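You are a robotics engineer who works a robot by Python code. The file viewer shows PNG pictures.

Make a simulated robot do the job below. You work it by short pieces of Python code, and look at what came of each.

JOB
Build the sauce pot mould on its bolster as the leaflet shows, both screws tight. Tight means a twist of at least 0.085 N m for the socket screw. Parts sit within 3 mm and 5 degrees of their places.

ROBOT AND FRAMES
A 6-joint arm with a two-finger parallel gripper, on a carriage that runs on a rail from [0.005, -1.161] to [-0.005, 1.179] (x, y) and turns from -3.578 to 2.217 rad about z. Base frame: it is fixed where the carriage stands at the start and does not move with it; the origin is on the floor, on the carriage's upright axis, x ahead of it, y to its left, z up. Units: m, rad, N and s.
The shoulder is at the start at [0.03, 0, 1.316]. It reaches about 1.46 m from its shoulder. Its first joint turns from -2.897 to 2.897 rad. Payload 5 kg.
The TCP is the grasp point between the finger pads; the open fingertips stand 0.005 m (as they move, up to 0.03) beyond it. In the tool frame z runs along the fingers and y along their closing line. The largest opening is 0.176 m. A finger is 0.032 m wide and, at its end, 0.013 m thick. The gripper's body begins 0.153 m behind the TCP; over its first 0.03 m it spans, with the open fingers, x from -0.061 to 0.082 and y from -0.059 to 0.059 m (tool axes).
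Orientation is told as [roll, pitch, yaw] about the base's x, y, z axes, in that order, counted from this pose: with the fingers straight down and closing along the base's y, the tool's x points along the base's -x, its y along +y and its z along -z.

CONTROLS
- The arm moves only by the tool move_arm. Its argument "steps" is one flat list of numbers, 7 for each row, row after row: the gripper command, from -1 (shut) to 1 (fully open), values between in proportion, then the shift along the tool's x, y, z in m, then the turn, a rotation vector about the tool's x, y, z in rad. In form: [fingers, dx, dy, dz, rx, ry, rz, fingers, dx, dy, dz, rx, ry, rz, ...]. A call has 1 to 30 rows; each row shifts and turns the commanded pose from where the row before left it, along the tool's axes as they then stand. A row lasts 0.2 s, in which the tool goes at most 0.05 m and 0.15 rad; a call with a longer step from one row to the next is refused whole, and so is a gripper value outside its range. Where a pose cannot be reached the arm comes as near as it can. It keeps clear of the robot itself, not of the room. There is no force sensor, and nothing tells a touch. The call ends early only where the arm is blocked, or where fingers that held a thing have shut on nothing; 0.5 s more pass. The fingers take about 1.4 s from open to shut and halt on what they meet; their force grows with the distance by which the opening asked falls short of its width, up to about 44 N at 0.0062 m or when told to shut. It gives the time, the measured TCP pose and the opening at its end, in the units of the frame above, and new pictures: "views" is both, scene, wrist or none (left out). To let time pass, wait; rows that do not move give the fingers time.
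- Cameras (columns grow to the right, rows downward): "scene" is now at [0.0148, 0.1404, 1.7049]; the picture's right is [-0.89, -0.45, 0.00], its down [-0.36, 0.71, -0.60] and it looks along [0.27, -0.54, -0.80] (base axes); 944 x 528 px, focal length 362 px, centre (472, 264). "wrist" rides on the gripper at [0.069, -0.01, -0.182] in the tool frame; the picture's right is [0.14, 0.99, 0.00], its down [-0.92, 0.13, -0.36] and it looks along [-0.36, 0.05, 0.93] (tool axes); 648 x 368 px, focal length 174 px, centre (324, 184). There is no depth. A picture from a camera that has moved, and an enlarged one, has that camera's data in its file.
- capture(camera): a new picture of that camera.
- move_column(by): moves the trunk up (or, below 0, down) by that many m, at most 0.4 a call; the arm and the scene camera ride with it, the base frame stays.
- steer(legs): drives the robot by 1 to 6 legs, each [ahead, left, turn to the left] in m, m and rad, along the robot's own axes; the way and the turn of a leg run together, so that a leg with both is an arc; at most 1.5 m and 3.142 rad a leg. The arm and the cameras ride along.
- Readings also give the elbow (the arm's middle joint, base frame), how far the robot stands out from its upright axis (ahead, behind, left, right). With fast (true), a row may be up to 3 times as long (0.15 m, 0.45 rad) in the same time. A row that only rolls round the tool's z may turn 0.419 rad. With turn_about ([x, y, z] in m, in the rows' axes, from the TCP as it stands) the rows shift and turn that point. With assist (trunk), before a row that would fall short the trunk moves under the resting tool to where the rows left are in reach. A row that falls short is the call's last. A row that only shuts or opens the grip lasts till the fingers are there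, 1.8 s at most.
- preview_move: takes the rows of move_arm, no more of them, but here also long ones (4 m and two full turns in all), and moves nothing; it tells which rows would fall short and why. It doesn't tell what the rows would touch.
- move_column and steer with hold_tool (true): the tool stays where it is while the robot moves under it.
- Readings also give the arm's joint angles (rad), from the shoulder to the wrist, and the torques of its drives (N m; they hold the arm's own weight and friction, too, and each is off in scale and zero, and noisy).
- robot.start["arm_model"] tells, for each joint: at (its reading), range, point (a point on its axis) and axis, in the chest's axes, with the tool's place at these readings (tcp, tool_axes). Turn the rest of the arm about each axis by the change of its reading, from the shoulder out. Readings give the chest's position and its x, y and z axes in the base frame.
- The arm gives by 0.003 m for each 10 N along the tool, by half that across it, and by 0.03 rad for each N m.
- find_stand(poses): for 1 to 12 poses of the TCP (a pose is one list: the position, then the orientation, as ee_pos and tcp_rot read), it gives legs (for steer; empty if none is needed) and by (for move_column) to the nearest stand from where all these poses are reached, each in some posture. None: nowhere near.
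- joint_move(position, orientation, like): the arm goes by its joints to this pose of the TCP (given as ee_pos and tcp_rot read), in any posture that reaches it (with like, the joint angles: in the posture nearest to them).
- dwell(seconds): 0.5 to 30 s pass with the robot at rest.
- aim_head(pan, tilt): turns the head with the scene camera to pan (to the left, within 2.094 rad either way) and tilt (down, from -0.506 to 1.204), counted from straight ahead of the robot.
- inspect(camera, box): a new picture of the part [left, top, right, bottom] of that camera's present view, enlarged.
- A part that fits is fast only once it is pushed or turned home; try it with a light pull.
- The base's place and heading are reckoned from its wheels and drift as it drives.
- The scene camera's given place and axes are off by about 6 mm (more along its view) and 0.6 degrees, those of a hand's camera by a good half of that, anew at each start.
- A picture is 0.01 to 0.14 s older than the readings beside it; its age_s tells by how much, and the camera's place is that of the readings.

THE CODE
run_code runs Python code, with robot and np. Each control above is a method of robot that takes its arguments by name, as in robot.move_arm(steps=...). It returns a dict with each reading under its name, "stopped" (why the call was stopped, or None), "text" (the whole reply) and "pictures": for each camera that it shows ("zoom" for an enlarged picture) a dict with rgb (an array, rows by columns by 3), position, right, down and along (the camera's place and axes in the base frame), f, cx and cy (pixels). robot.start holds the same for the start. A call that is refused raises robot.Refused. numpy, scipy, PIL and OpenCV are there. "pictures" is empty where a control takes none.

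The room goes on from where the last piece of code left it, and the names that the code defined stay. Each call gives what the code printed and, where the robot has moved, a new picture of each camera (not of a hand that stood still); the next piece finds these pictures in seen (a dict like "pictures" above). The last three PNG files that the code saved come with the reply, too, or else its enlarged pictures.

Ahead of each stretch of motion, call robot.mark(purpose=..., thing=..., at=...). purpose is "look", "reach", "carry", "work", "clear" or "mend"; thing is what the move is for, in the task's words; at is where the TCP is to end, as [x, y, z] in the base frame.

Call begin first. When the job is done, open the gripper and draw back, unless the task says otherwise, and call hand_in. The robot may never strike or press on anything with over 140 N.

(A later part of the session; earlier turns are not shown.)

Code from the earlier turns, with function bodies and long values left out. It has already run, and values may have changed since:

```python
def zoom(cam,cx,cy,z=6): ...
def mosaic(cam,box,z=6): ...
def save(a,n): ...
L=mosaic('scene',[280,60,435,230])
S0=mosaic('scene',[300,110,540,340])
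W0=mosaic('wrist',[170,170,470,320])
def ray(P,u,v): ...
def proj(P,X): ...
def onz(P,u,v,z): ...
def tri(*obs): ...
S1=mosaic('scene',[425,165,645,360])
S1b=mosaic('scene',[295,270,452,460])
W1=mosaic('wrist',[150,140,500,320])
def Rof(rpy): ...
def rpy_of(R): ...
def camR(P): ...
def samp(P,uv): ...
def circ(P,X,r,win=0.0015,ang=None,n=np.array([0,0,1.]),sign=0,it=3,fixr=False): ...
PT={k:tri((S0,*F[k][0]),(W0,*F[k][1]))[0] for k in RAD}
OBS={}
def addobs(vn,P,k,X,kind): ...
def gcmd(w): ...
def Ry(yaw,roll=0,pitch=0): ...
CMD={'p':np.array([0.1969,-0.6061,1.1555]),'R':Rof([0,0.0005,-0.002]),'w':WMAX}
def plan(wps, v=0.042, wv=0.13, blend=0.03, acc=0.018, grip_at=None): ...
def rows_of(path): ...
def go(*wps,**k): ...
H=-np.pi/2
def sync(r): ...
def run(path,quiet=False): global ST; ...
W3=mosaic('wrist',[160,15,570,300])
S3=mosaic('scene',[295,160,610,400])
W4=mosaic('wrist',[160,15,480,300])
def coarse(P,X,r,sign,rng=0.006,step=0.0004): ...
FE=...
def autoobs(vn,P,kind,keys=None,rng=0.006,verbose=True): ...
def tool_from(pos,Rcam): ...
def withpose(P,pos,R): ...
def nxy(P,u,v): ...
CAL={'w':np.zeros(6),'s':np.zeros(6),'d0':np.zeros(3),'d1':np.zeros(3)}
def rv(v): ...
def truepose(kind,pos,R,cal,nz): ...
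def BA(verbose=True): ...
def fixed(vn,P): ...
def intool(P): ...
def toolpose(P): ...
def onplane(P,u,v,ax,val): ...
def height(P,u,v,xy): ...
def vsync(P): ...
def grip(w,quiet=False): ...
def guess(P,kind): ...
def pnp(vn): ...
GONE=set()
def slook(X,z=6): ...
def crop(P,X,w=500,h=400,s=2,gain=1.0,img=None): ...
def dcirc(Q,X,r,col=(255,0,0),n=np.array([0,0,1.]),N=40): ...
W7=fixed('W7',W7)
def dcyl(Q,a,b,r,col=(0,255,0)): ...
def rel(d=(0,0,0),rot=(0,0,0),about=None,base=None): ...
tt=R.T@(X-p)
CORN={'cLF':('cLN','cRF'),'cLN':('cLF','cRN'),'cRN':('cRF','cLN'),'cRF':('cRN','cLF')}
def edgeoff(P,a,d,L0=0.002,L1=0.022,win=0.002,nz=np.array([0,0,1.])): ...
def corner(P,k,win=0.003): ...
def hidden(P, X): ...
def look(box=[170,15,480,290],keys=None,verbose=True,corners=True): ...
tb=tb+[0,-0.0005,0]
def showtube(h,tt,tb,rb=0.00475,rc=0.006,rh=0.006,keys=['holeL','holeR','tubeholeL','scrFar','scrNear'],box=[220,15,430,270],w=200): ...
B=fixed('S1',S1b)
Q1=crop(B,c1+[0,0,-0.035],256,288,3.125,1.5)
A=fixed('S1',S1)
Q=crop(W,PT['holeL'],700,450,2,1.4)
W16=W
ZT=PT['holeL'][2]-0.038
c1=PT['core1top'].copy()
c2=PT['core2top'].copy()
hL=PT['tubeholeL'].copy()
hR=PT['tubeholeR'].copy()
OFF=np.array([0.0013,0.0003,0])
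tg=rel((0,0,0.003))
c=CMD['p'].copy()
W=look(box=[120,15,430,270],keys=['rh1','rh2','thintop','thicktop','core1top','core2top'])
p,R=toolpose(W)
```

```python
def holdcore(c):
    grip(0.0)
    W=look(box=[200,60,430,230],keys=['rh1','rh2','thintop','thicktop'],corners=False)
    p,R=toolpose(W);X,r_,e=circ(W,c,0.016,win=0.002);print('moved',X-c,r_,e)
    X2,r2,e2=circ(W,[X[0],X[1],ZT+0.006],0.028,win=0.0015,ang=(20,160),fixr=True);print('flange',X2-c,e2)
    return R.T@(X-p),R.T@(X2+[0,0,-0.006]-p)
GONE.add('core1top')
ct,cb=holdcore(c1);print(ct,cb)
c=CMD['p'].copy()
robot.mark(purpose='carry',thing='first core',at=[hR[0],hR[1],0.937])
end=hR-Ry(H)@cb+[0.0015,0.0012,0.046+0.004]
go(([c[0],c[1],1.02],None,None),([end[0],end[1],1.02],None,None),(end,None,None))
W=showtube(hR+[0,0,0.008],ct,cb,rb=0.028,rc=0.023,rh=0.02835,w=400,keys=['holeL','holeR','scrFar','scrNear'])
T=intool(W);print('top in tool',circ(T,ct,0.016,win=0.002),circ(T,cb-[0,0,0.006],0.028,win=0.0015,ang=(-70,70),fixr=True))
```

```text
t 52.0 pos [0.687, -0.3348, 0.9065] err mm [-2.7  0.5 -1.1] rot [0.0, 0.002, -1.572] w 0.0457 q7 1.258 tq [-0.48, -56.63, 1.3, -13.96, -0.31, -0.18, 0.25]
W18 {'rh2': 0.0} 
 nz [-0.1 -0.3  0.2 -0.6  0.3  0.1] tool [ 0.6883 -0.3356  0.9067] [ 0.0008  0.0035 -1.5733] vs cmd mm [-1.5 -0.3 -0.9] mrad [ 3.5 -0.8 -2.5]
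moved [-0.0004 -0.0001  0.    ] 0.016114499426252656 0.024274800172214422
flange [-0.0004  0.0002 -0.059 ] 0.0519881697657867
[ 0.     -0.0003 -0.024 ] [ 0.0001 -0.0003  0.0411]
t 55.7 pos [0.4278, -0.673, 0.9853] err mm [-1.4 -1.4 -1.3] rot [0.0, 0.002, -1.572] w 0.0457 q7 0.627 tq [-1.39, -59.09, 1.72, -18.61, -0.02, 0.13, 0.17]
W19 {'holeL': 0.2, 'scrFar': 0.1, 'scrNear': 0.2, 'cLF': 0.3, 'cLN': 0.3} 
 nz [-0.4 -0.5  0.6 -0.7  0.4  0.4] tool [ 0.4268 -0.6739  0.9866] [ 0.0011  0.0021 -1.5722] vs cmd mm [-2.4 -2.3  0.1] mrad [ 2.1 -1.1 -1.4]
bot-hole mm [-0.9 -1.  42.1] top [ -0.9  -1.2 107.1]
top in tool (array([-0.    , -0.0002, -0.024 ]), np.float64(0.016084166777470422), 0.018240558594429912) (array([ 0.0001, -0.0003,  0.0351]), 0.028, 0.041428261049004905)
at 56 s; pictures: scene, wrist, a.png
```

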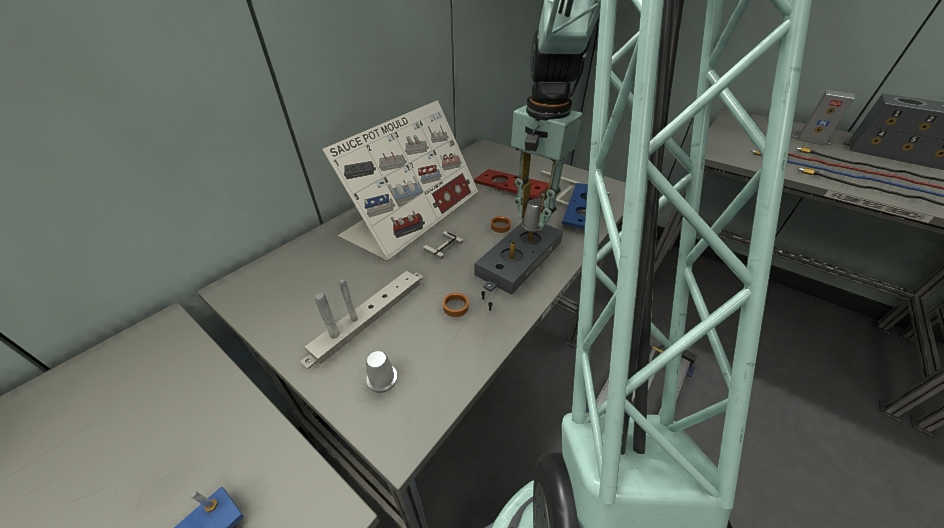

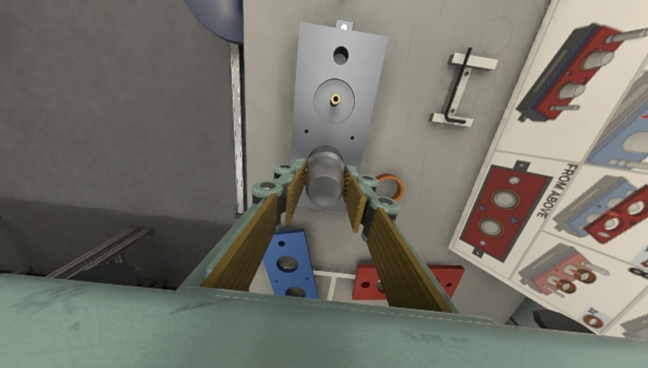

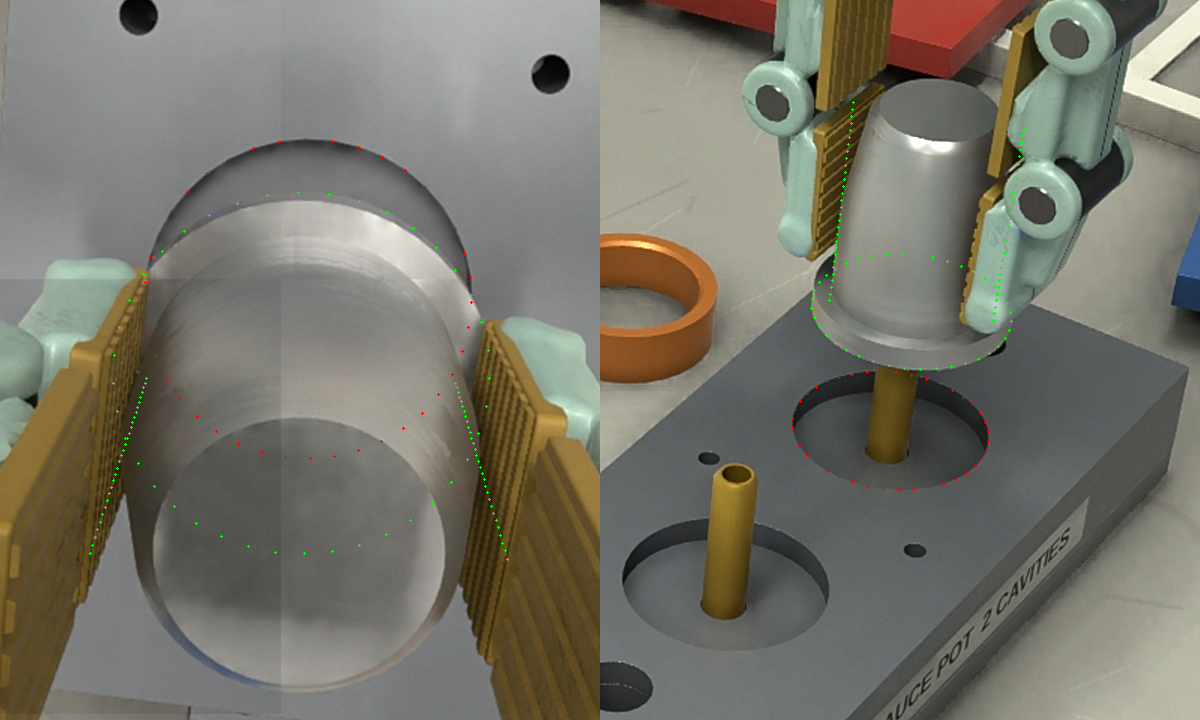

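```python
go(rel((0.0002,0.0001,-0.004)),rel((0.0002,-0.0003,-0.0405)),v=0.009,acc=0.004)
def showcore(h): 
    W=showtube(h+[0,0,0.008],ct,cb,rb=0.028,rc=0.023,rh=0.02835,w=400,keys=['holeL','holeR','scrFar','scrNear'])
    T=intool(W);print('top in tool',circ(T,ct,0.016,win=0.002),circ(T,cb-[0,0,0.006],0.028,win=0.0015,ang=(-70,70),fixr=True));return W
W=showcore(hR)
```

```text
t 57.3 pos [0.4266, -0.672, 0.9446] err mm [-2.8 -0.1 -1.5] rot [0.0, 0.004, -1.572] w 0.0457 q7 0.627 tq [-0.68, -61.14, 0.85, -18.3, -0.06, 0.2, 0.06]
W20 {'holeL': 0.5, 'holeR': 0.0, 'scrFar': 0.2, 'scrNear': 0.1, 'cLF': 0.3} 
 nz [-0.1 -0.6  0.4 -0.4 -0.5 -0.3] tool [ 0.4272 -0.6734  0.9459] [ 0.0018  0.0023 -1.5726] vs cmd mm [-2.2 -1.5 -0.1] mrad [ 2.3 -1.8 -1.8]
bot-hole mm [-0.5 -0.5  1.4] top [-0.5 -0.7 66.4]
top in tool (array([-0.    , -0.0002, -0.024 ]), np.float64(0.016087713363290634), 0.023163474048307695) (array([ 0.0001, -0.0003,  0.0351]), 0.028, 0.03829234866689406)
at 57 s; pictures: scene, wrist, a.png
```

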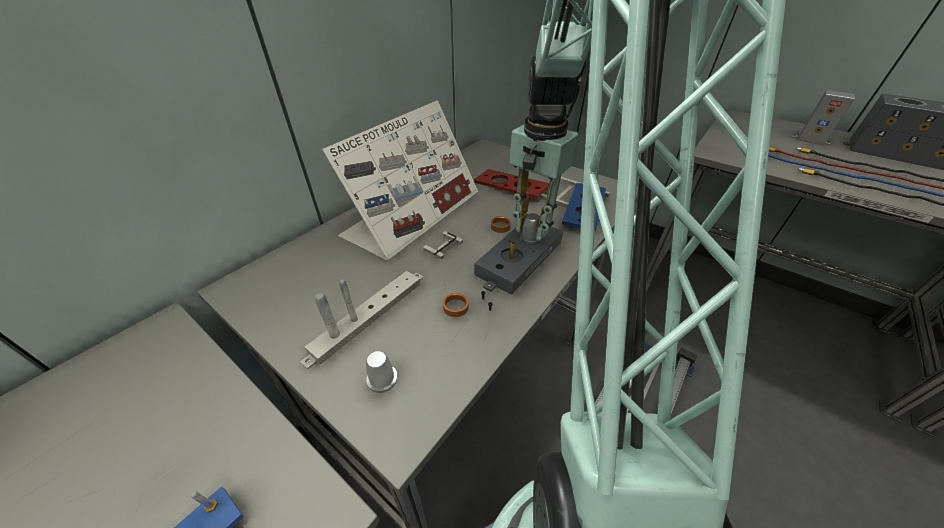

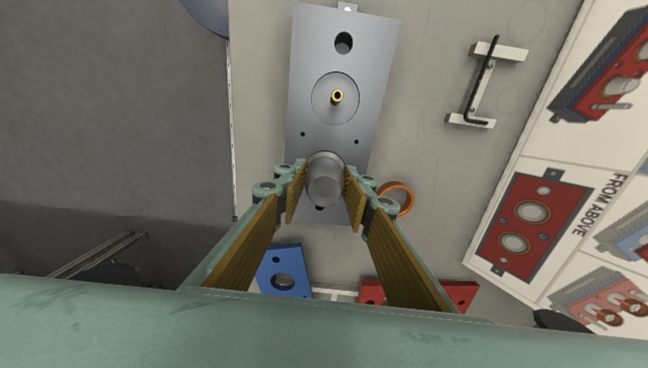

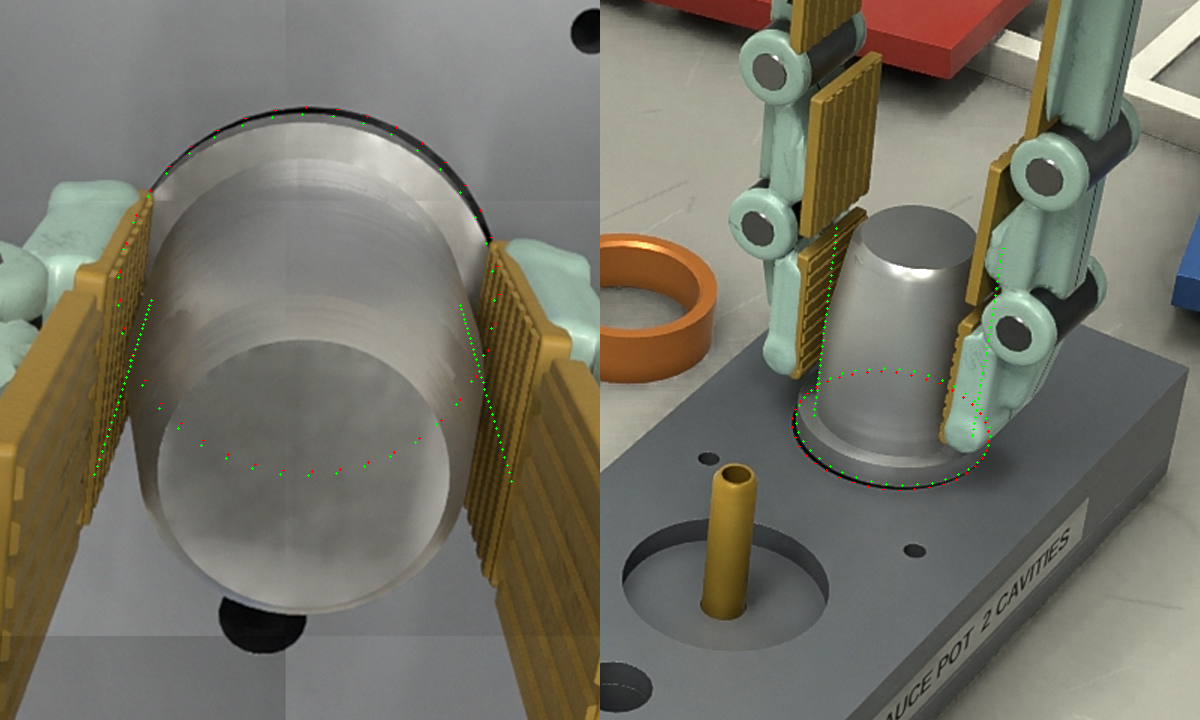

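```python
b=(CMD['p'].copy(),CMD['R'].copy())
def steps(ds,w=None,quiet=False):
    p,R=CMD['p'].copy(),CMD['R'].copy()
    return run([(p+np.array(d)/1000,R,CMD['w'] if w is None else w) for d in ds],quiet)
steps([(0.6,0.6,-0.4),(0.6,0.6,-1.2),(0.6,0.6,-3),(0.6,0.6,-7),(0.6,0.6,-11),(0.6,0.6,-12.5)])
W=showcore(hR)
```

```text
t 58.8 pos [0.4286, -0.6719, 0.9373] err mm [-1.4 -0.6  3.7] rot [0.0, 0.002, -1.572] w 0.0457 q7 0.628 tq [-0.41, -49.83, 0.78, -14.22, -0.01, -0.3, 0.06]
W21 {'holeL': 0.0, 'holeR': 0.2, 'scrFar': 0.0, 'scrNear': 0.1} 
 nz [ 0.4 -0.2  0.1 -0.6 -0.7  0.7] tool [ 0.4277 -0.6724  0.9383] [ 0.0007  0.0015 -1.5729] vs cmd mm [-2.4 -1.2  4.7] mrad [ 1.5 -0.7 -2.1]
bot-hole mm [-0.   0.4 -6.3] top [-0.   0.2 58.8]
top in tool (array([-0.    , -0.0002, -0.024 ]), np.float64(0.01607819289529384), 0.016682545238204373) (array([ 0.0002, -0.0004,  0.0351]), 0.028, 0.02187381534423348)
at 59 s; pictures: scene, wrist, a.png
```

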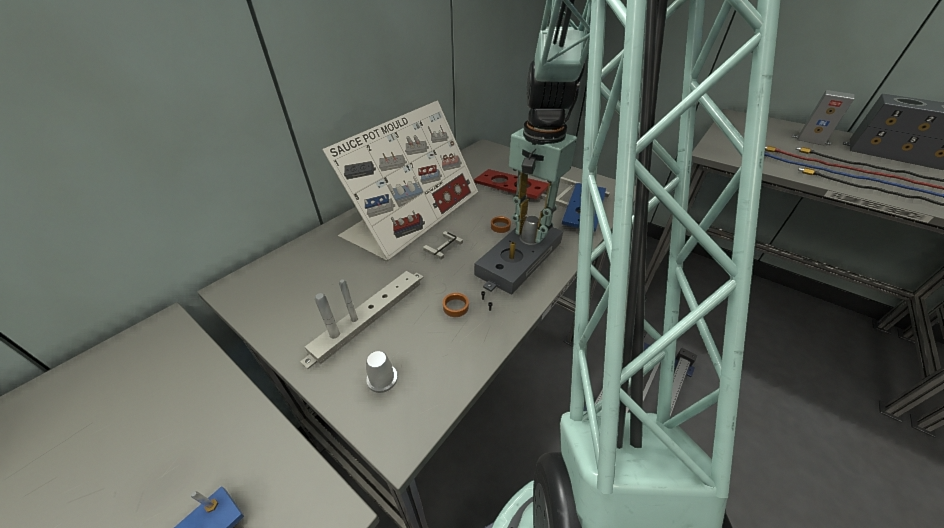

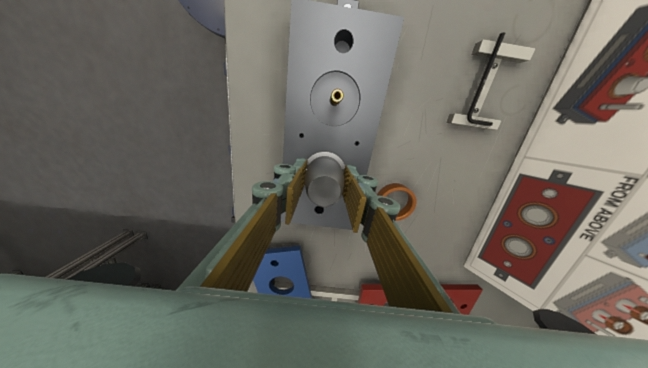

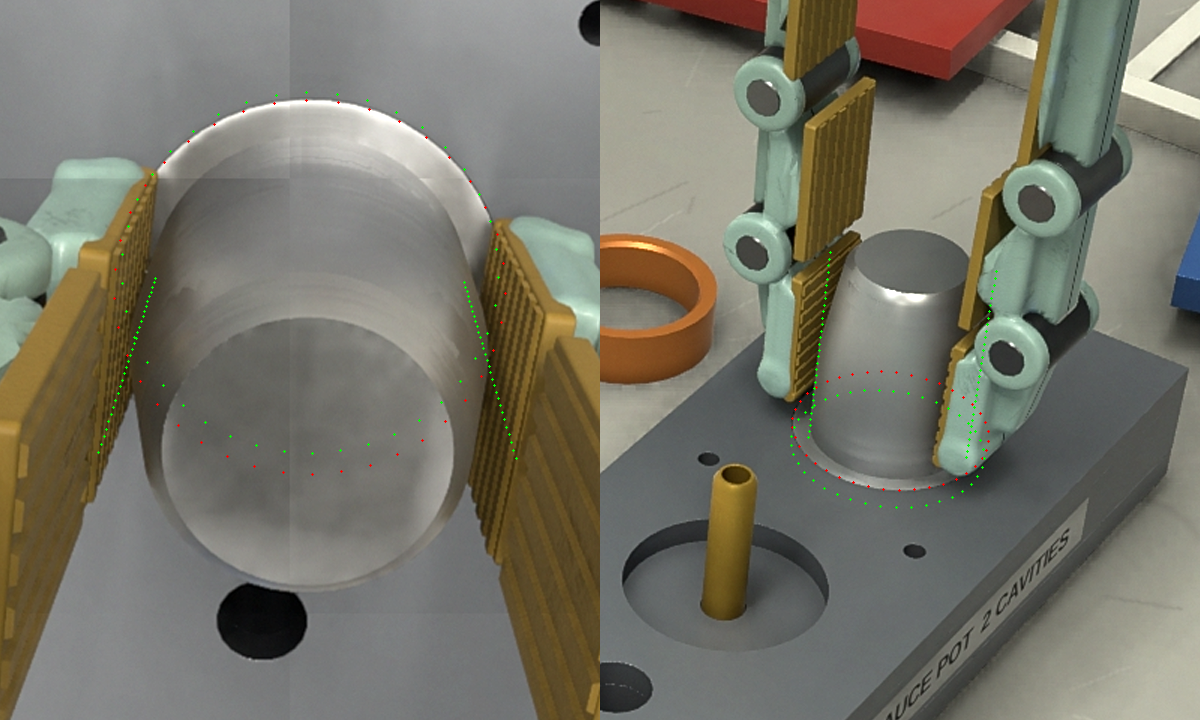

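```python
def zfit(S,xy,z0,r,**k):
    X,r_,e=circ(S,[xy[0],xy[1],z0],r,**k);u,v=proj(S,X);o,d=ray(S,u,v)
    t=((np.array(xy[:2])-o[:2])@d[:2])/(d[:2]@d[:2]);Y=o+t*d
    return round(Y[2],4),((Y[:2]-xy[:2])*1000).round(2),round(r_,5),round(e,2)
S=W['S']
print('core top',zfit(S,hR,0.962,0.016,win=0.002),'expected',hR[2]+0.065)
print('pocket L rim',zfit(S,hL,0.9036,0.02835),'tube L top',zfit(S,hL,0.9415,0.0038,sign=1),'scrNear',zfit(S,PT['scrNear'],0.9036,0.003,sign=1))
S2=slook(c2);print('core 2 top',zfit(S2,c2,0.9306,0.016),'flange',zfit(S2,c2,0.8716,0.028,ang=(70,230)))
save(np.hstack([crop(S,hR+[0,0,0.01],170,130,4.5,1.6)['rgb'],crop(S2,c2+[0,0,-0.055],238,182,4.5/1.4,1.2)['rgb'][:585,:765]]),'a.png')
```

```text
core top (np.float64(0.9624), array([0.27, 0.13]), np.float64(0.01594), 0.12) expected 0.960481197622832
pocket L rim (np.float64(0.9034), array([0.13, 0.07]), np.float64(0.02832), 0.05) tube L top (np.float64(0.9413), array([0.11, 0.06]), np.float64(0.0038), 0.07) scrNear (np.float64(0.9035), array([0.14, 0.07]), np.float64(0.00303), 0.08)
core 2 top (np.float64(0.9306), array([-0.01, -0.02]), np.float64(0.0161), 0.03) flange (np.float64(0.8717), array([-0.01, -0.02]), np.float64(0.02814), 0.04)
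at 59 s; pictures: a.png
```

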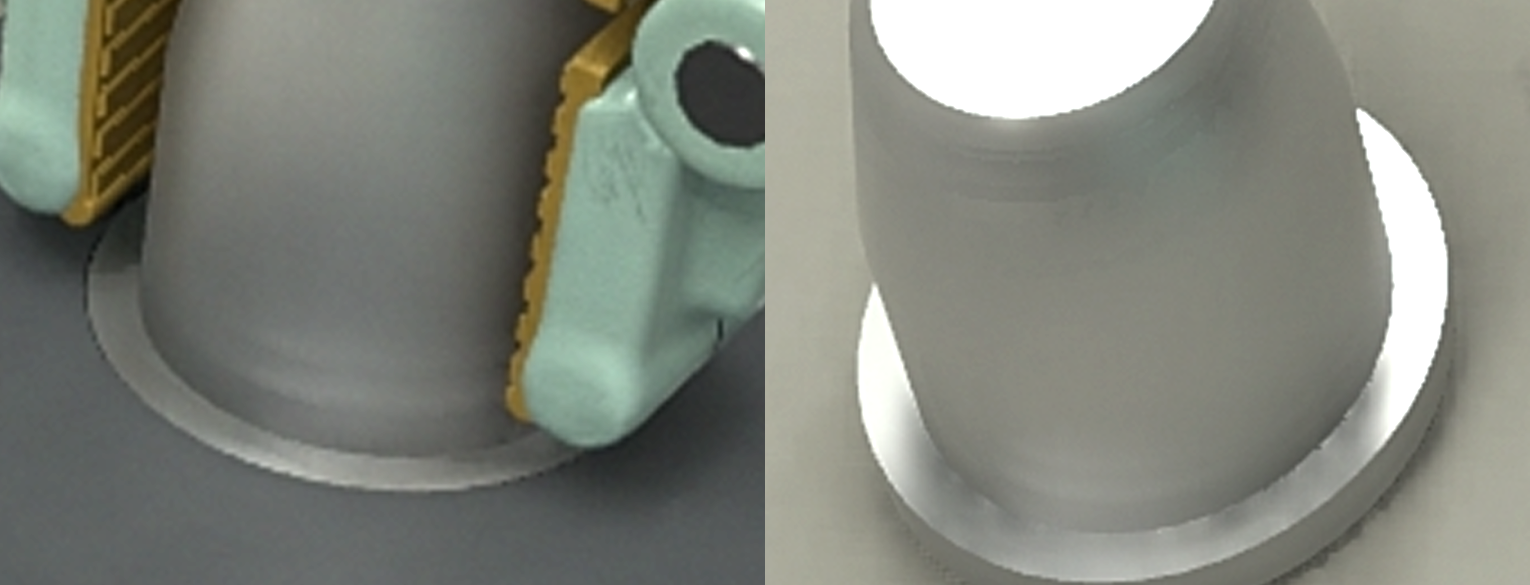

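```python
robot.mark(purpose='clear',thing='first core',at=[hR[0],hR[1],1.02])
tg=rel((0,0,0.004));run([(tg[0],tg[1],0.0),(tg[0],tg[1],0.064)],quiet=True)
c=CMD['p'].copy();OFF=np.array([0.0017,0.0006,0])
robot.mark(purpose='reach',thing='second core',at=[c2[0],c2[1],ZT+0.042])
go(([c[0],c[1],1.03],None,None),(OFF+[c2[0],c2[1],1.0],Ry(H),None),(OFF+[c2[0],c2[1],ZT+0.042],None,0.064))
W=look(box=[270,60,590,270],keys=['rh1','rh2','thintop','thicktop','core2top'],corners=False)
p,R=toolpose(W);print('core in tool',R.T@(c2-p))
save(crop(W,c2,500,400,1)['rgb'],'a.png')
```

```text
t 63.8 pos [0.4425, -0.1669, 0.9088] err mm [-3.   1.8  1.2] rot [-0.002, 0.002, -1.572] w 0.0646 q7 1.463 tq [-0.38, -32.92, 0.98, -9.05, -0.03, 0.06, 0.13]
W22 {'thicktop': 0.2, 'core2top': 0.2} 
 nz [ 0.1  0.3 -0.6 -0.1  1.1  1.7] tool [ 0.4424 -0.1675  0.9081] [-0.0002  0.0014 -1.573 ] vs cmd mm [-3.1  1.2  0.5] mrad [ 1.4  0.2 -2.3]
core in tool [-0.0018  0.0014 -0.0225]
at 64 s; pictures: scene, wrist, a.png
```

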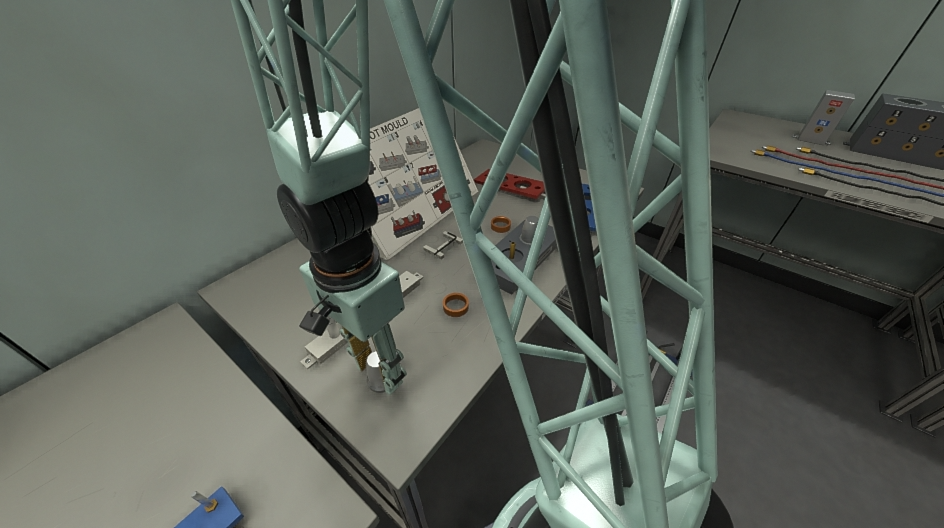

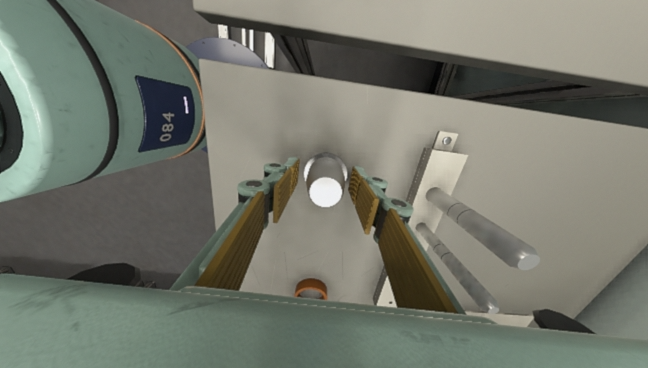

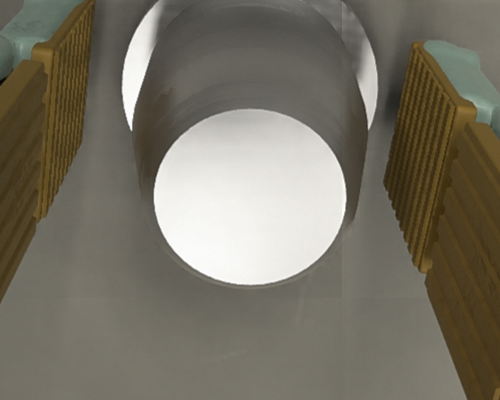

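```python
GONE.add('core2top')
tg=rel((0.0015,-0.0015,-0.0008));run([(tg[0],tg[1],0.055),(tg[0],tg[1],0.0)])
W=look(box=[270,120,590,290],keys=['thintop','thicktop'],corners=False)
p,R=toolpose(W);X,r_,e=circ(W,c2,0.016,win=0.002);print('moved',X-c2,r_,e)
X2,r2,e2=circ(W,[X[0],X[1],ZT+0.006],0.028,win=0.0015,ang=(20,160),fixr=True);print('flange',X2-c2,e2)
ct,cb=R.T@(X-p),R.T@(X2+[0,0,-0.006]-p);print(ct,cb)
c=CMD['p'].copy()
robot.mark(purpose='carry',thing='second core',at=[hL[0],hL[1],0.939])
end=hL-Ry(H)@cb+[0.0024,0.0018,0.046+0.006]
go(([c[0],c[1],1.02],None,None),([end[0],end[1],1.02],None,None),(end,None,None))
W=showcore(hL)
```

```text
t 64.9 pos [0.443, -0.1692, 0.9083] err mm [-4.   1.   1.5] rot [0.0, 0.004, -1.572] w 0.0459 q7 1.452 tq [-0.36, -37.61, 0.76, -9.97, 0.16, -0.4, 0.05]
W23 {'thicktop': 0.0} 
 nz [ 0.4  0.2  0.5  0.1 -0.8  0.3] tool [ 0.444  -0.1695  0.9078] [ 0.0014  0.0022 -1.5737] vs cmd mm [-3.   0.7  1.1] mrad [ 2.2 -1.4 -2.9]
moved [-0.0001 -0.0003  0.    ] 0.01613714064255256 0.02384380588434619
flange [-0.0001 -0.0002 -0.059 ] 0.04730770168576255
[-0.     -0.0002 -0.0228] [-0.     -0.0004  0.0423]
t 68.6 pos [0.4276, -0.5837, 0.9894] err mm [-2.2 -0.9 -0.3] rot [-0.005, 0.003, -1.572] w 0.0459 q7 0.717 tq [-0.94, -51.82, 0.54, -17.83, 0.04, -0.1, 0.26]
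W24 {'holeL': 0.1, 'cLF': 0.2, 'cLN': 0.3, 'cRF': 0.2} 
 nz [ 0.1 -0.  -0.8  0.5 -0.  -0.2] tool [ 0.4281 -0.585   0.9895] [-0.0043  0.0035 -1.5713] vs cmd mm [-1.7 -2.3 -0.2] mrad [ 3.6  4.3 -0.5]
bot-hole mm [ 0.5 -0.3 43.8] top [  0.9  -0.6 108.8]
top in tool (array([-0.0001, -0.0003, -0.0228]), np.float64(0.01610121166311892), 0.024165057284522333) (array([-0.    , -0.0004,  0.0363]), 0.028, 0.024431282101153615)
at 69 s; pictures: scene, wrist, a.png
```

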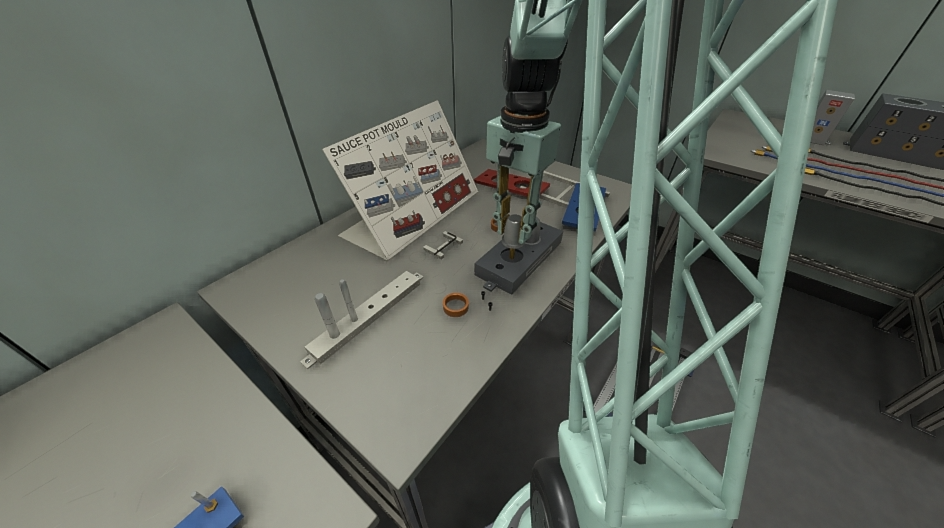

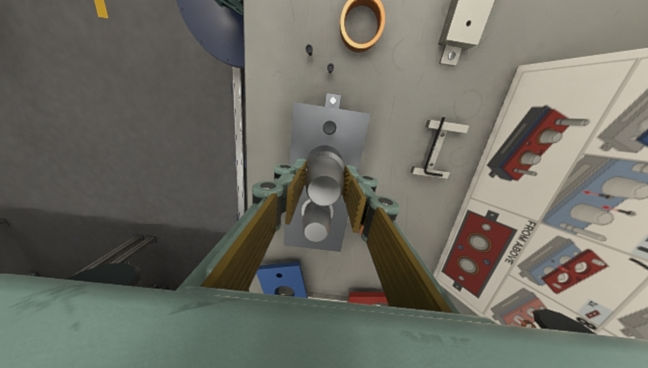

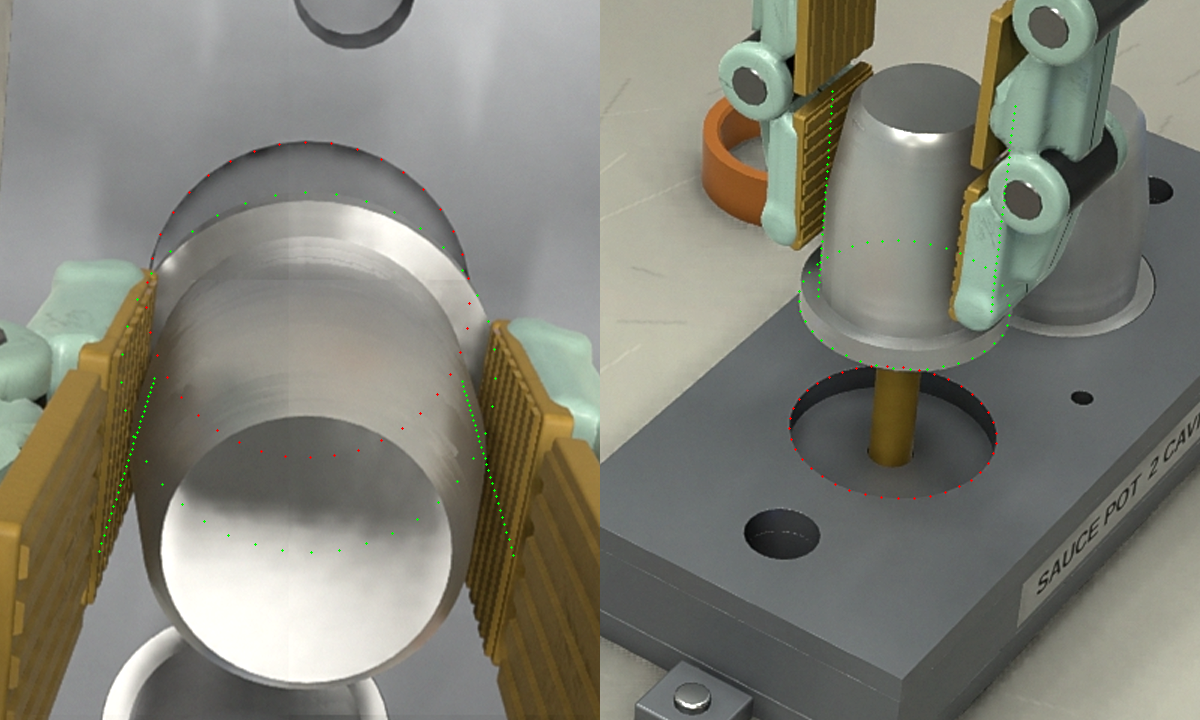

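```python
steps([(-0.2,-0.1,-3),(-0.3,-0.2,-7),(-0.3,-0.3,-13),(-0.3,-0.4,-22),(-0.3,-0.5,-31),(-0.3,-0.5,-38),(-0.3,-0.5,-42),(-0.3,-0.5,-45),(-0.3,-0.5,-49),(-0.3,-0.5,-52.5),(-0.3,-0.5,-54)])
W=showcore(hL)
print('core top',zfit(W['S'],hL,0.962,0.016,win=0.002))
```

```text
t 70.9 pos [0.4265, -0.5832, 0.9401] err mm [-3.   0.1  4.4] rot [-0.002, 0.0, -1.57] w 0.0459 q7 0.714 tq [-0.6, -44.15, 2.02, -13.9, -0.11, -0.35, -0.11]
W25 {'holeL': 0.1, 'cLF': 0.2, 'cLN': 0.2} 
 nz [-0.4 -0.8  0.9 -1.3  0.6  0.4] tool [ 0.4273 -0.5839  0.9399] [-0.0003 -0.0002 -1.5712] vs cmd mm [-2.2 -0.7  4.1] mrad [-0.2  0.3 -0.4]
bot-hole mm [-0.1  0.6 -5.9] top [ 0.   0.6 59.2]
top in tool (array([-0.0002, -0.0003, -0.0228]), np.float64(0.01609876069751784), 0.016457983552028606) (array([ 0.    , -0.0004,  0.0363]), 0.028, 0.02273960812946077)
core top (np.float64(0.9624), array([0.24, 0.14]), np.float64(0.01603), 0.14)
at 71 s; pictures: scene, wrist, a.png
```

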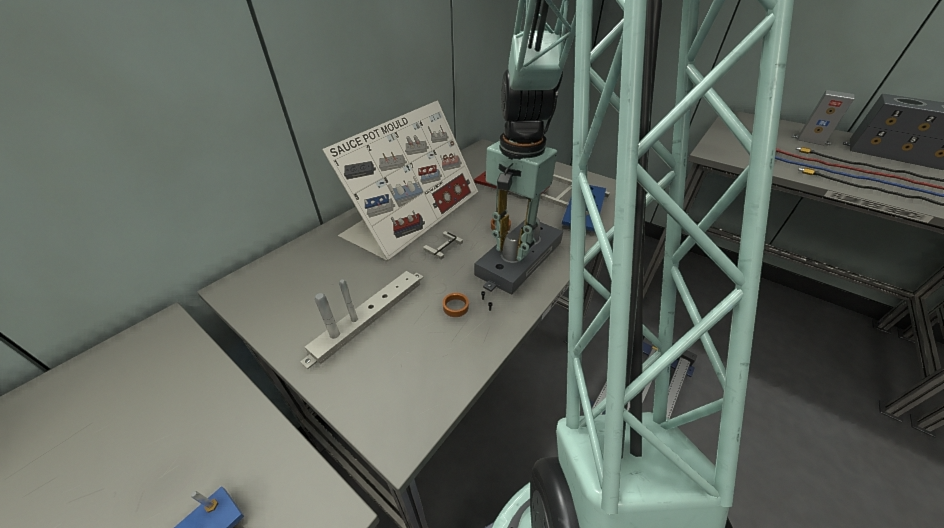

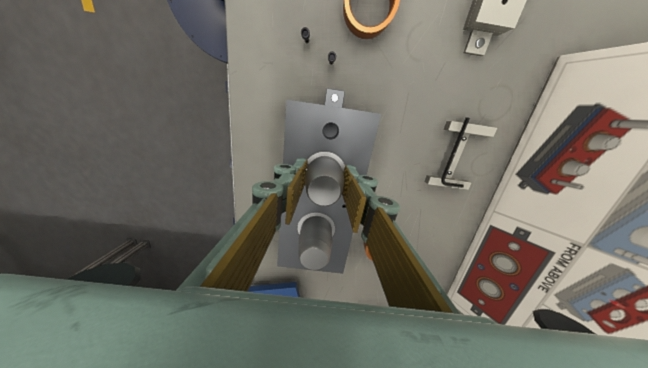

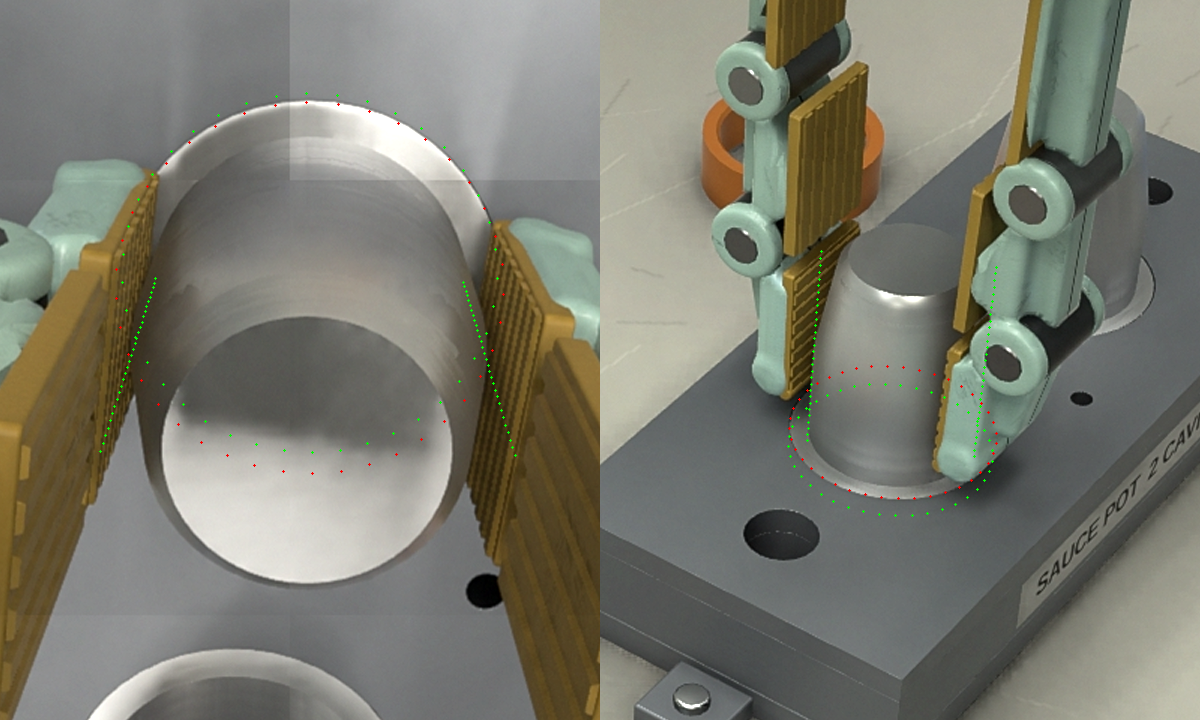

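```python
PT['coreR']=np.array([hR[0],hR[1],0.9625]);PT['coreL']=np.array([hL[0],hL[1],0.9625]);GONE|={'tubeholeL','tubeholeR'}
robot.mark(purpose='clear',thing='second core',at=[hL[0],hL[1],1.03])
tg=rel((0,0,0.004));run([(tg[0],tg[1],0.0),(tg[0],tg[1],0.062)],quiet=True)
c=CMD['p'].copy();pn=PT['thintop'].copy();OFF=np.array([0.0021,-0.0006,0])
robot.mark(purpose='reach',thing='thin guide pillar',at=[pn[0],pn[1],0.991])
go(([c[0],c[1],1.03],None,None),(OFF+[pn[0],pn[1],1.065],Ry(H),0.036),(OFF+[pn[0],pn[1],0.991],None,0.028))
W=look(box=[270,15,378,240],keys=['rh1','rh2','thintop','thicktop'],corners=False)
p,R=toolpose(W);print('pillar in tool',R.T@(pn-p))
save(crop(W,pn,500,400,1)['rgb'],'a.png')
```

```text
t 75.5 pos [0.5855, -0.2212, 0.9904] err mm [-2.7  1.8 -0.6] rot [-0.007, 0.006, -1.57] w 0.0287 q7 1.389 tq [-0.11, -42.77, 0.79, -15.28, 0.03, 0.15, 0.03]
W26 {'rh1': 0.1, 'rh2': 0.1, 'thintop': 0.1, 'thicktop': 0.1} 
 nz [-0.3  0.4  0.1 -0.   0.5 -0. ] tool [ 0.5865 -0.2229  0.9904] [-0.0057  0.004  -1.5719] vs cmd mm [-1.6  0.1 -0.6] mrad [ 4.   5.7 -1.1]
pillar in tool [ 0.0005 -0.0005 -0.0063]
at 75 s; pictures: scene, wrist, a.png
```

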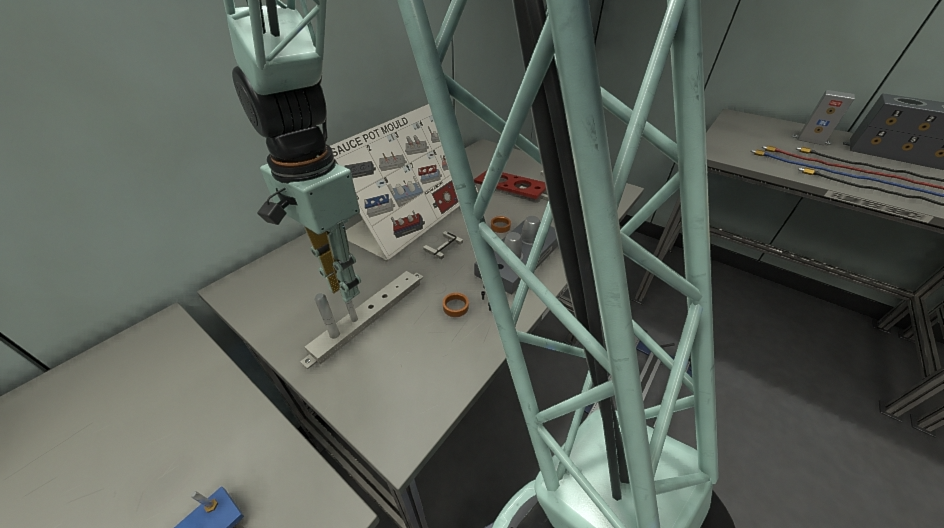

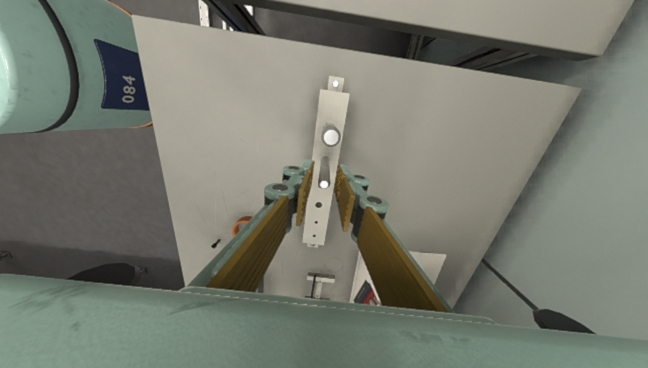

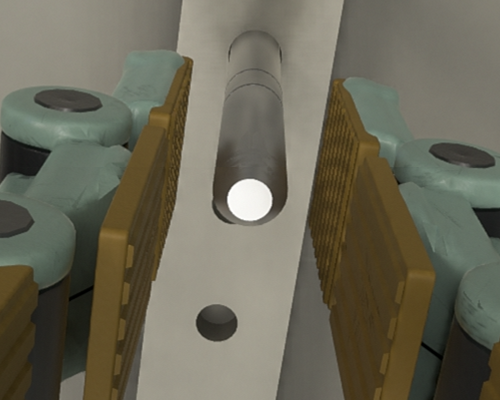

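```python
def holdpillar(k,r):
    pn=PT[k].copy();GONE.add(k)
    W=look(box=[270,100,378,240],keys=['rh1','rh2','thicktop'],corners=False)
    p,R=toolpose(W);X,r_,e=circ(W,pn,r,sign=-1,win=0.002);print('moved',X-pn,r_,e)
    return R.T@(X-p),R.T@(pn+[0,0,-0.125]-p)
grip(0.0)
tt,tb=holdpillar('thintop',0.0041);print(tt,tb)
h=PT['holeR'].copy();c=CMD['p'].copy()
robot.mark(purpose='carry',thing='thin guide pillar',at=[h[0],h[1],0.992])
def upright(tt,tb,R=None,bias=(0.002,0.001)):
    R=Ry(H) if R is None else R
    a=R@(tt-tb);a/=np.linalg.norm(a);w=np.cross(a,[0,0,1.])-[bias[0],bias[1],0];return rv(w)@R
Rg=upright(tt,tb)
end=h-Rg@tb+[0.0021,0.0015,0.006]
go(([c[0],c[1],1.05],None,None),([end[0],end[1],1.11],Rg,None),(end,None,None))
FE['coreL']=(0.0161,0);FE['coreR']=(0.0161,0)
W=showtube(h,tt,tb,rb=0.005,rc=0.0067,rh=0.007,keys=['holeL','scrFar','scrNear','coreL'])
```

```text
t 76.2 pos [0.5856, -0.2211, 0.9903] err mm [-2.6  1.9 -0.7] rot [-0.007, 0.006, -1.572] w 0.0143 q7 1.389 tq [-0.8, -42.36, 0.27, -16.02, -0.02, -0.03, 0.21]
W27 {'rh1': 0.0, 'rh2': 0.1, 'thicktop': 0.1} 
 nz [-0.5  0.5  0.2  0.2  0.3  0.6] tool [ 0.5866 -0.2226  0.9904] [-0.0053  0.0042 -1.5714] vs cmd mm [-1.6  0.4 -0.6] mrad [ 4.2  5.3 -0.6]
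moved [ 0.0001 -0.      0.    ] 0.004105552044132767 0.022851144760621035
[ 0.0003 -0.0005 -0.0063] [-0.0003  0.0001  0.1187]
t 80.3 pos [0.4272, -0.7267, 1.027] err mm [-2.8 -1.4 -1.3] rot [-0.009, 0.006, -1.57] w 0.0143 q7 0.588 tq [-0.76, -56.64, 0.45, -18.61, -0.18, 0.11, 0.1]
W28 {'holeL': 0.2, 'scrFar': 0.2, 'scrNear': 0.1} 
 nz [-0.3 -0.5  0.5 -0.5  0.7 -0.4] tool [ 0.4268 -0.7279  1.0268] [-0.0055  0.0043 -1.5715] vs cmd mm [-3.2 -2.5 -1.5] mrad [ 2.   1.7 -0.7]
bot-hole mm [-1.3 -0.8  4.5] top [ -1.2  -0.8 129.5]
at 80 s; pictures: scene, wrist, a.png
```

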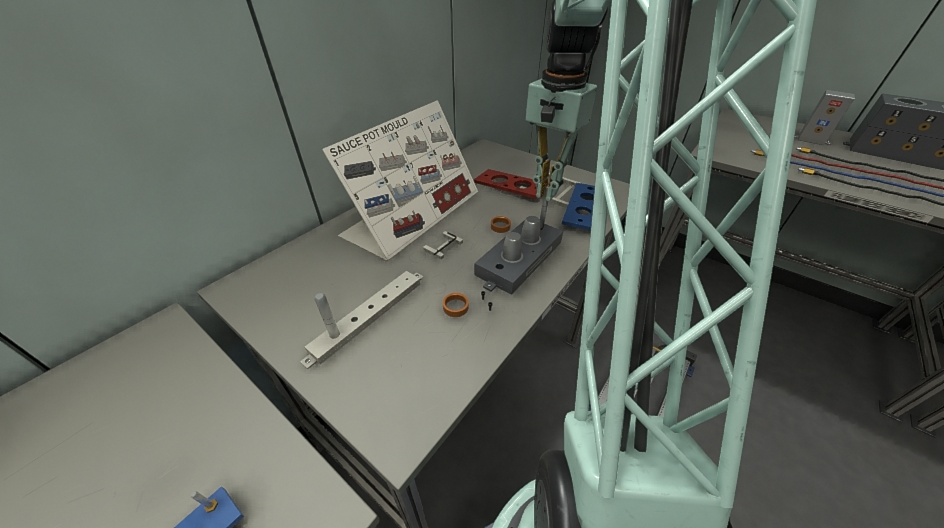

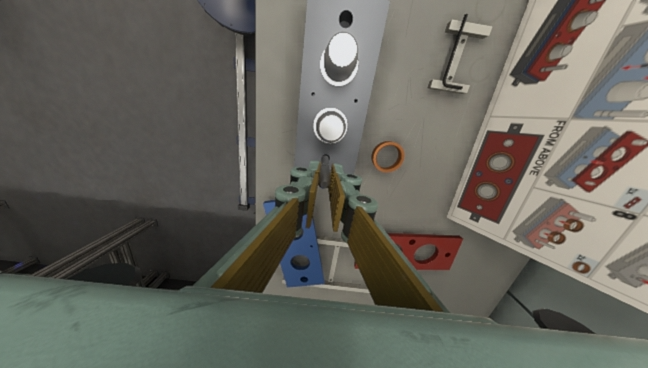

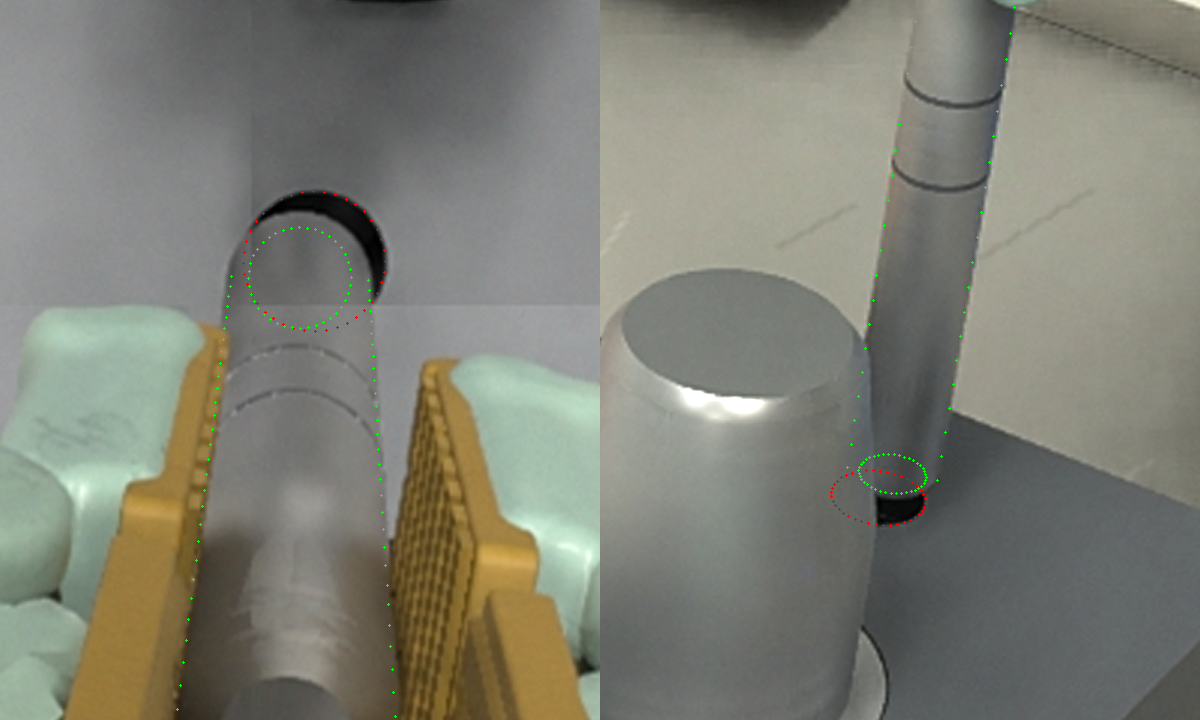

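```python
W29=look(box=[220,10,480,295],keys=['holeL','scrFar','scrNear'])
steps([(1.1,0.5,-2),(1.1,0.5,-4)])
W=showtube(h,tt,tb,rb=0.006,rc=0.007,rh=0.0071,keys=['holeL','scrFar','scrNear'])
```

```text
W29 {'holeL': 0.1, 'scrFar': 0.1, 'scrNear': 0.1} 
 nz [-0.3 -0.4  0.4 -0.6  0.7 -0.3] tool [ 0.4268 -0.7278  1.0267] [-0.0055  0.0042 -1.5714] vs cmd mm [-3.2 -2.5 -1.6] mrad [ 2.   1.7 -0.6]
t 81.0 pos [0.4272, -0.7264, 1.0224] err mm [-3.9 -1.6 -1.9] rot [-0.009, 0.006, -1.57] w 0.0143 q7 0.59 tq [-0.49, -56.79, 0.99, -18.66, -0.09, 0.24, 0.26]
W30 {'holeL': 0.4, 'scrFar': 0.4, 'scrNear': 0.3} 
 nz [ 0.1 -0.9  1.4 -0.9 -0.3  0.7] tool [ 0.4278 -0.7271  1.023 ] [-0.0073  0.0052 -1.5721] vs cmd mm [-3.3 -2.2 -1.3] mrad [ 3.   3.5 -1.3]
bot-hole mm [-0.5  0.1  0.7] top [ -0.2  -0.  125.7]
at 81 s; pictures: scene, wrist, a.png
```

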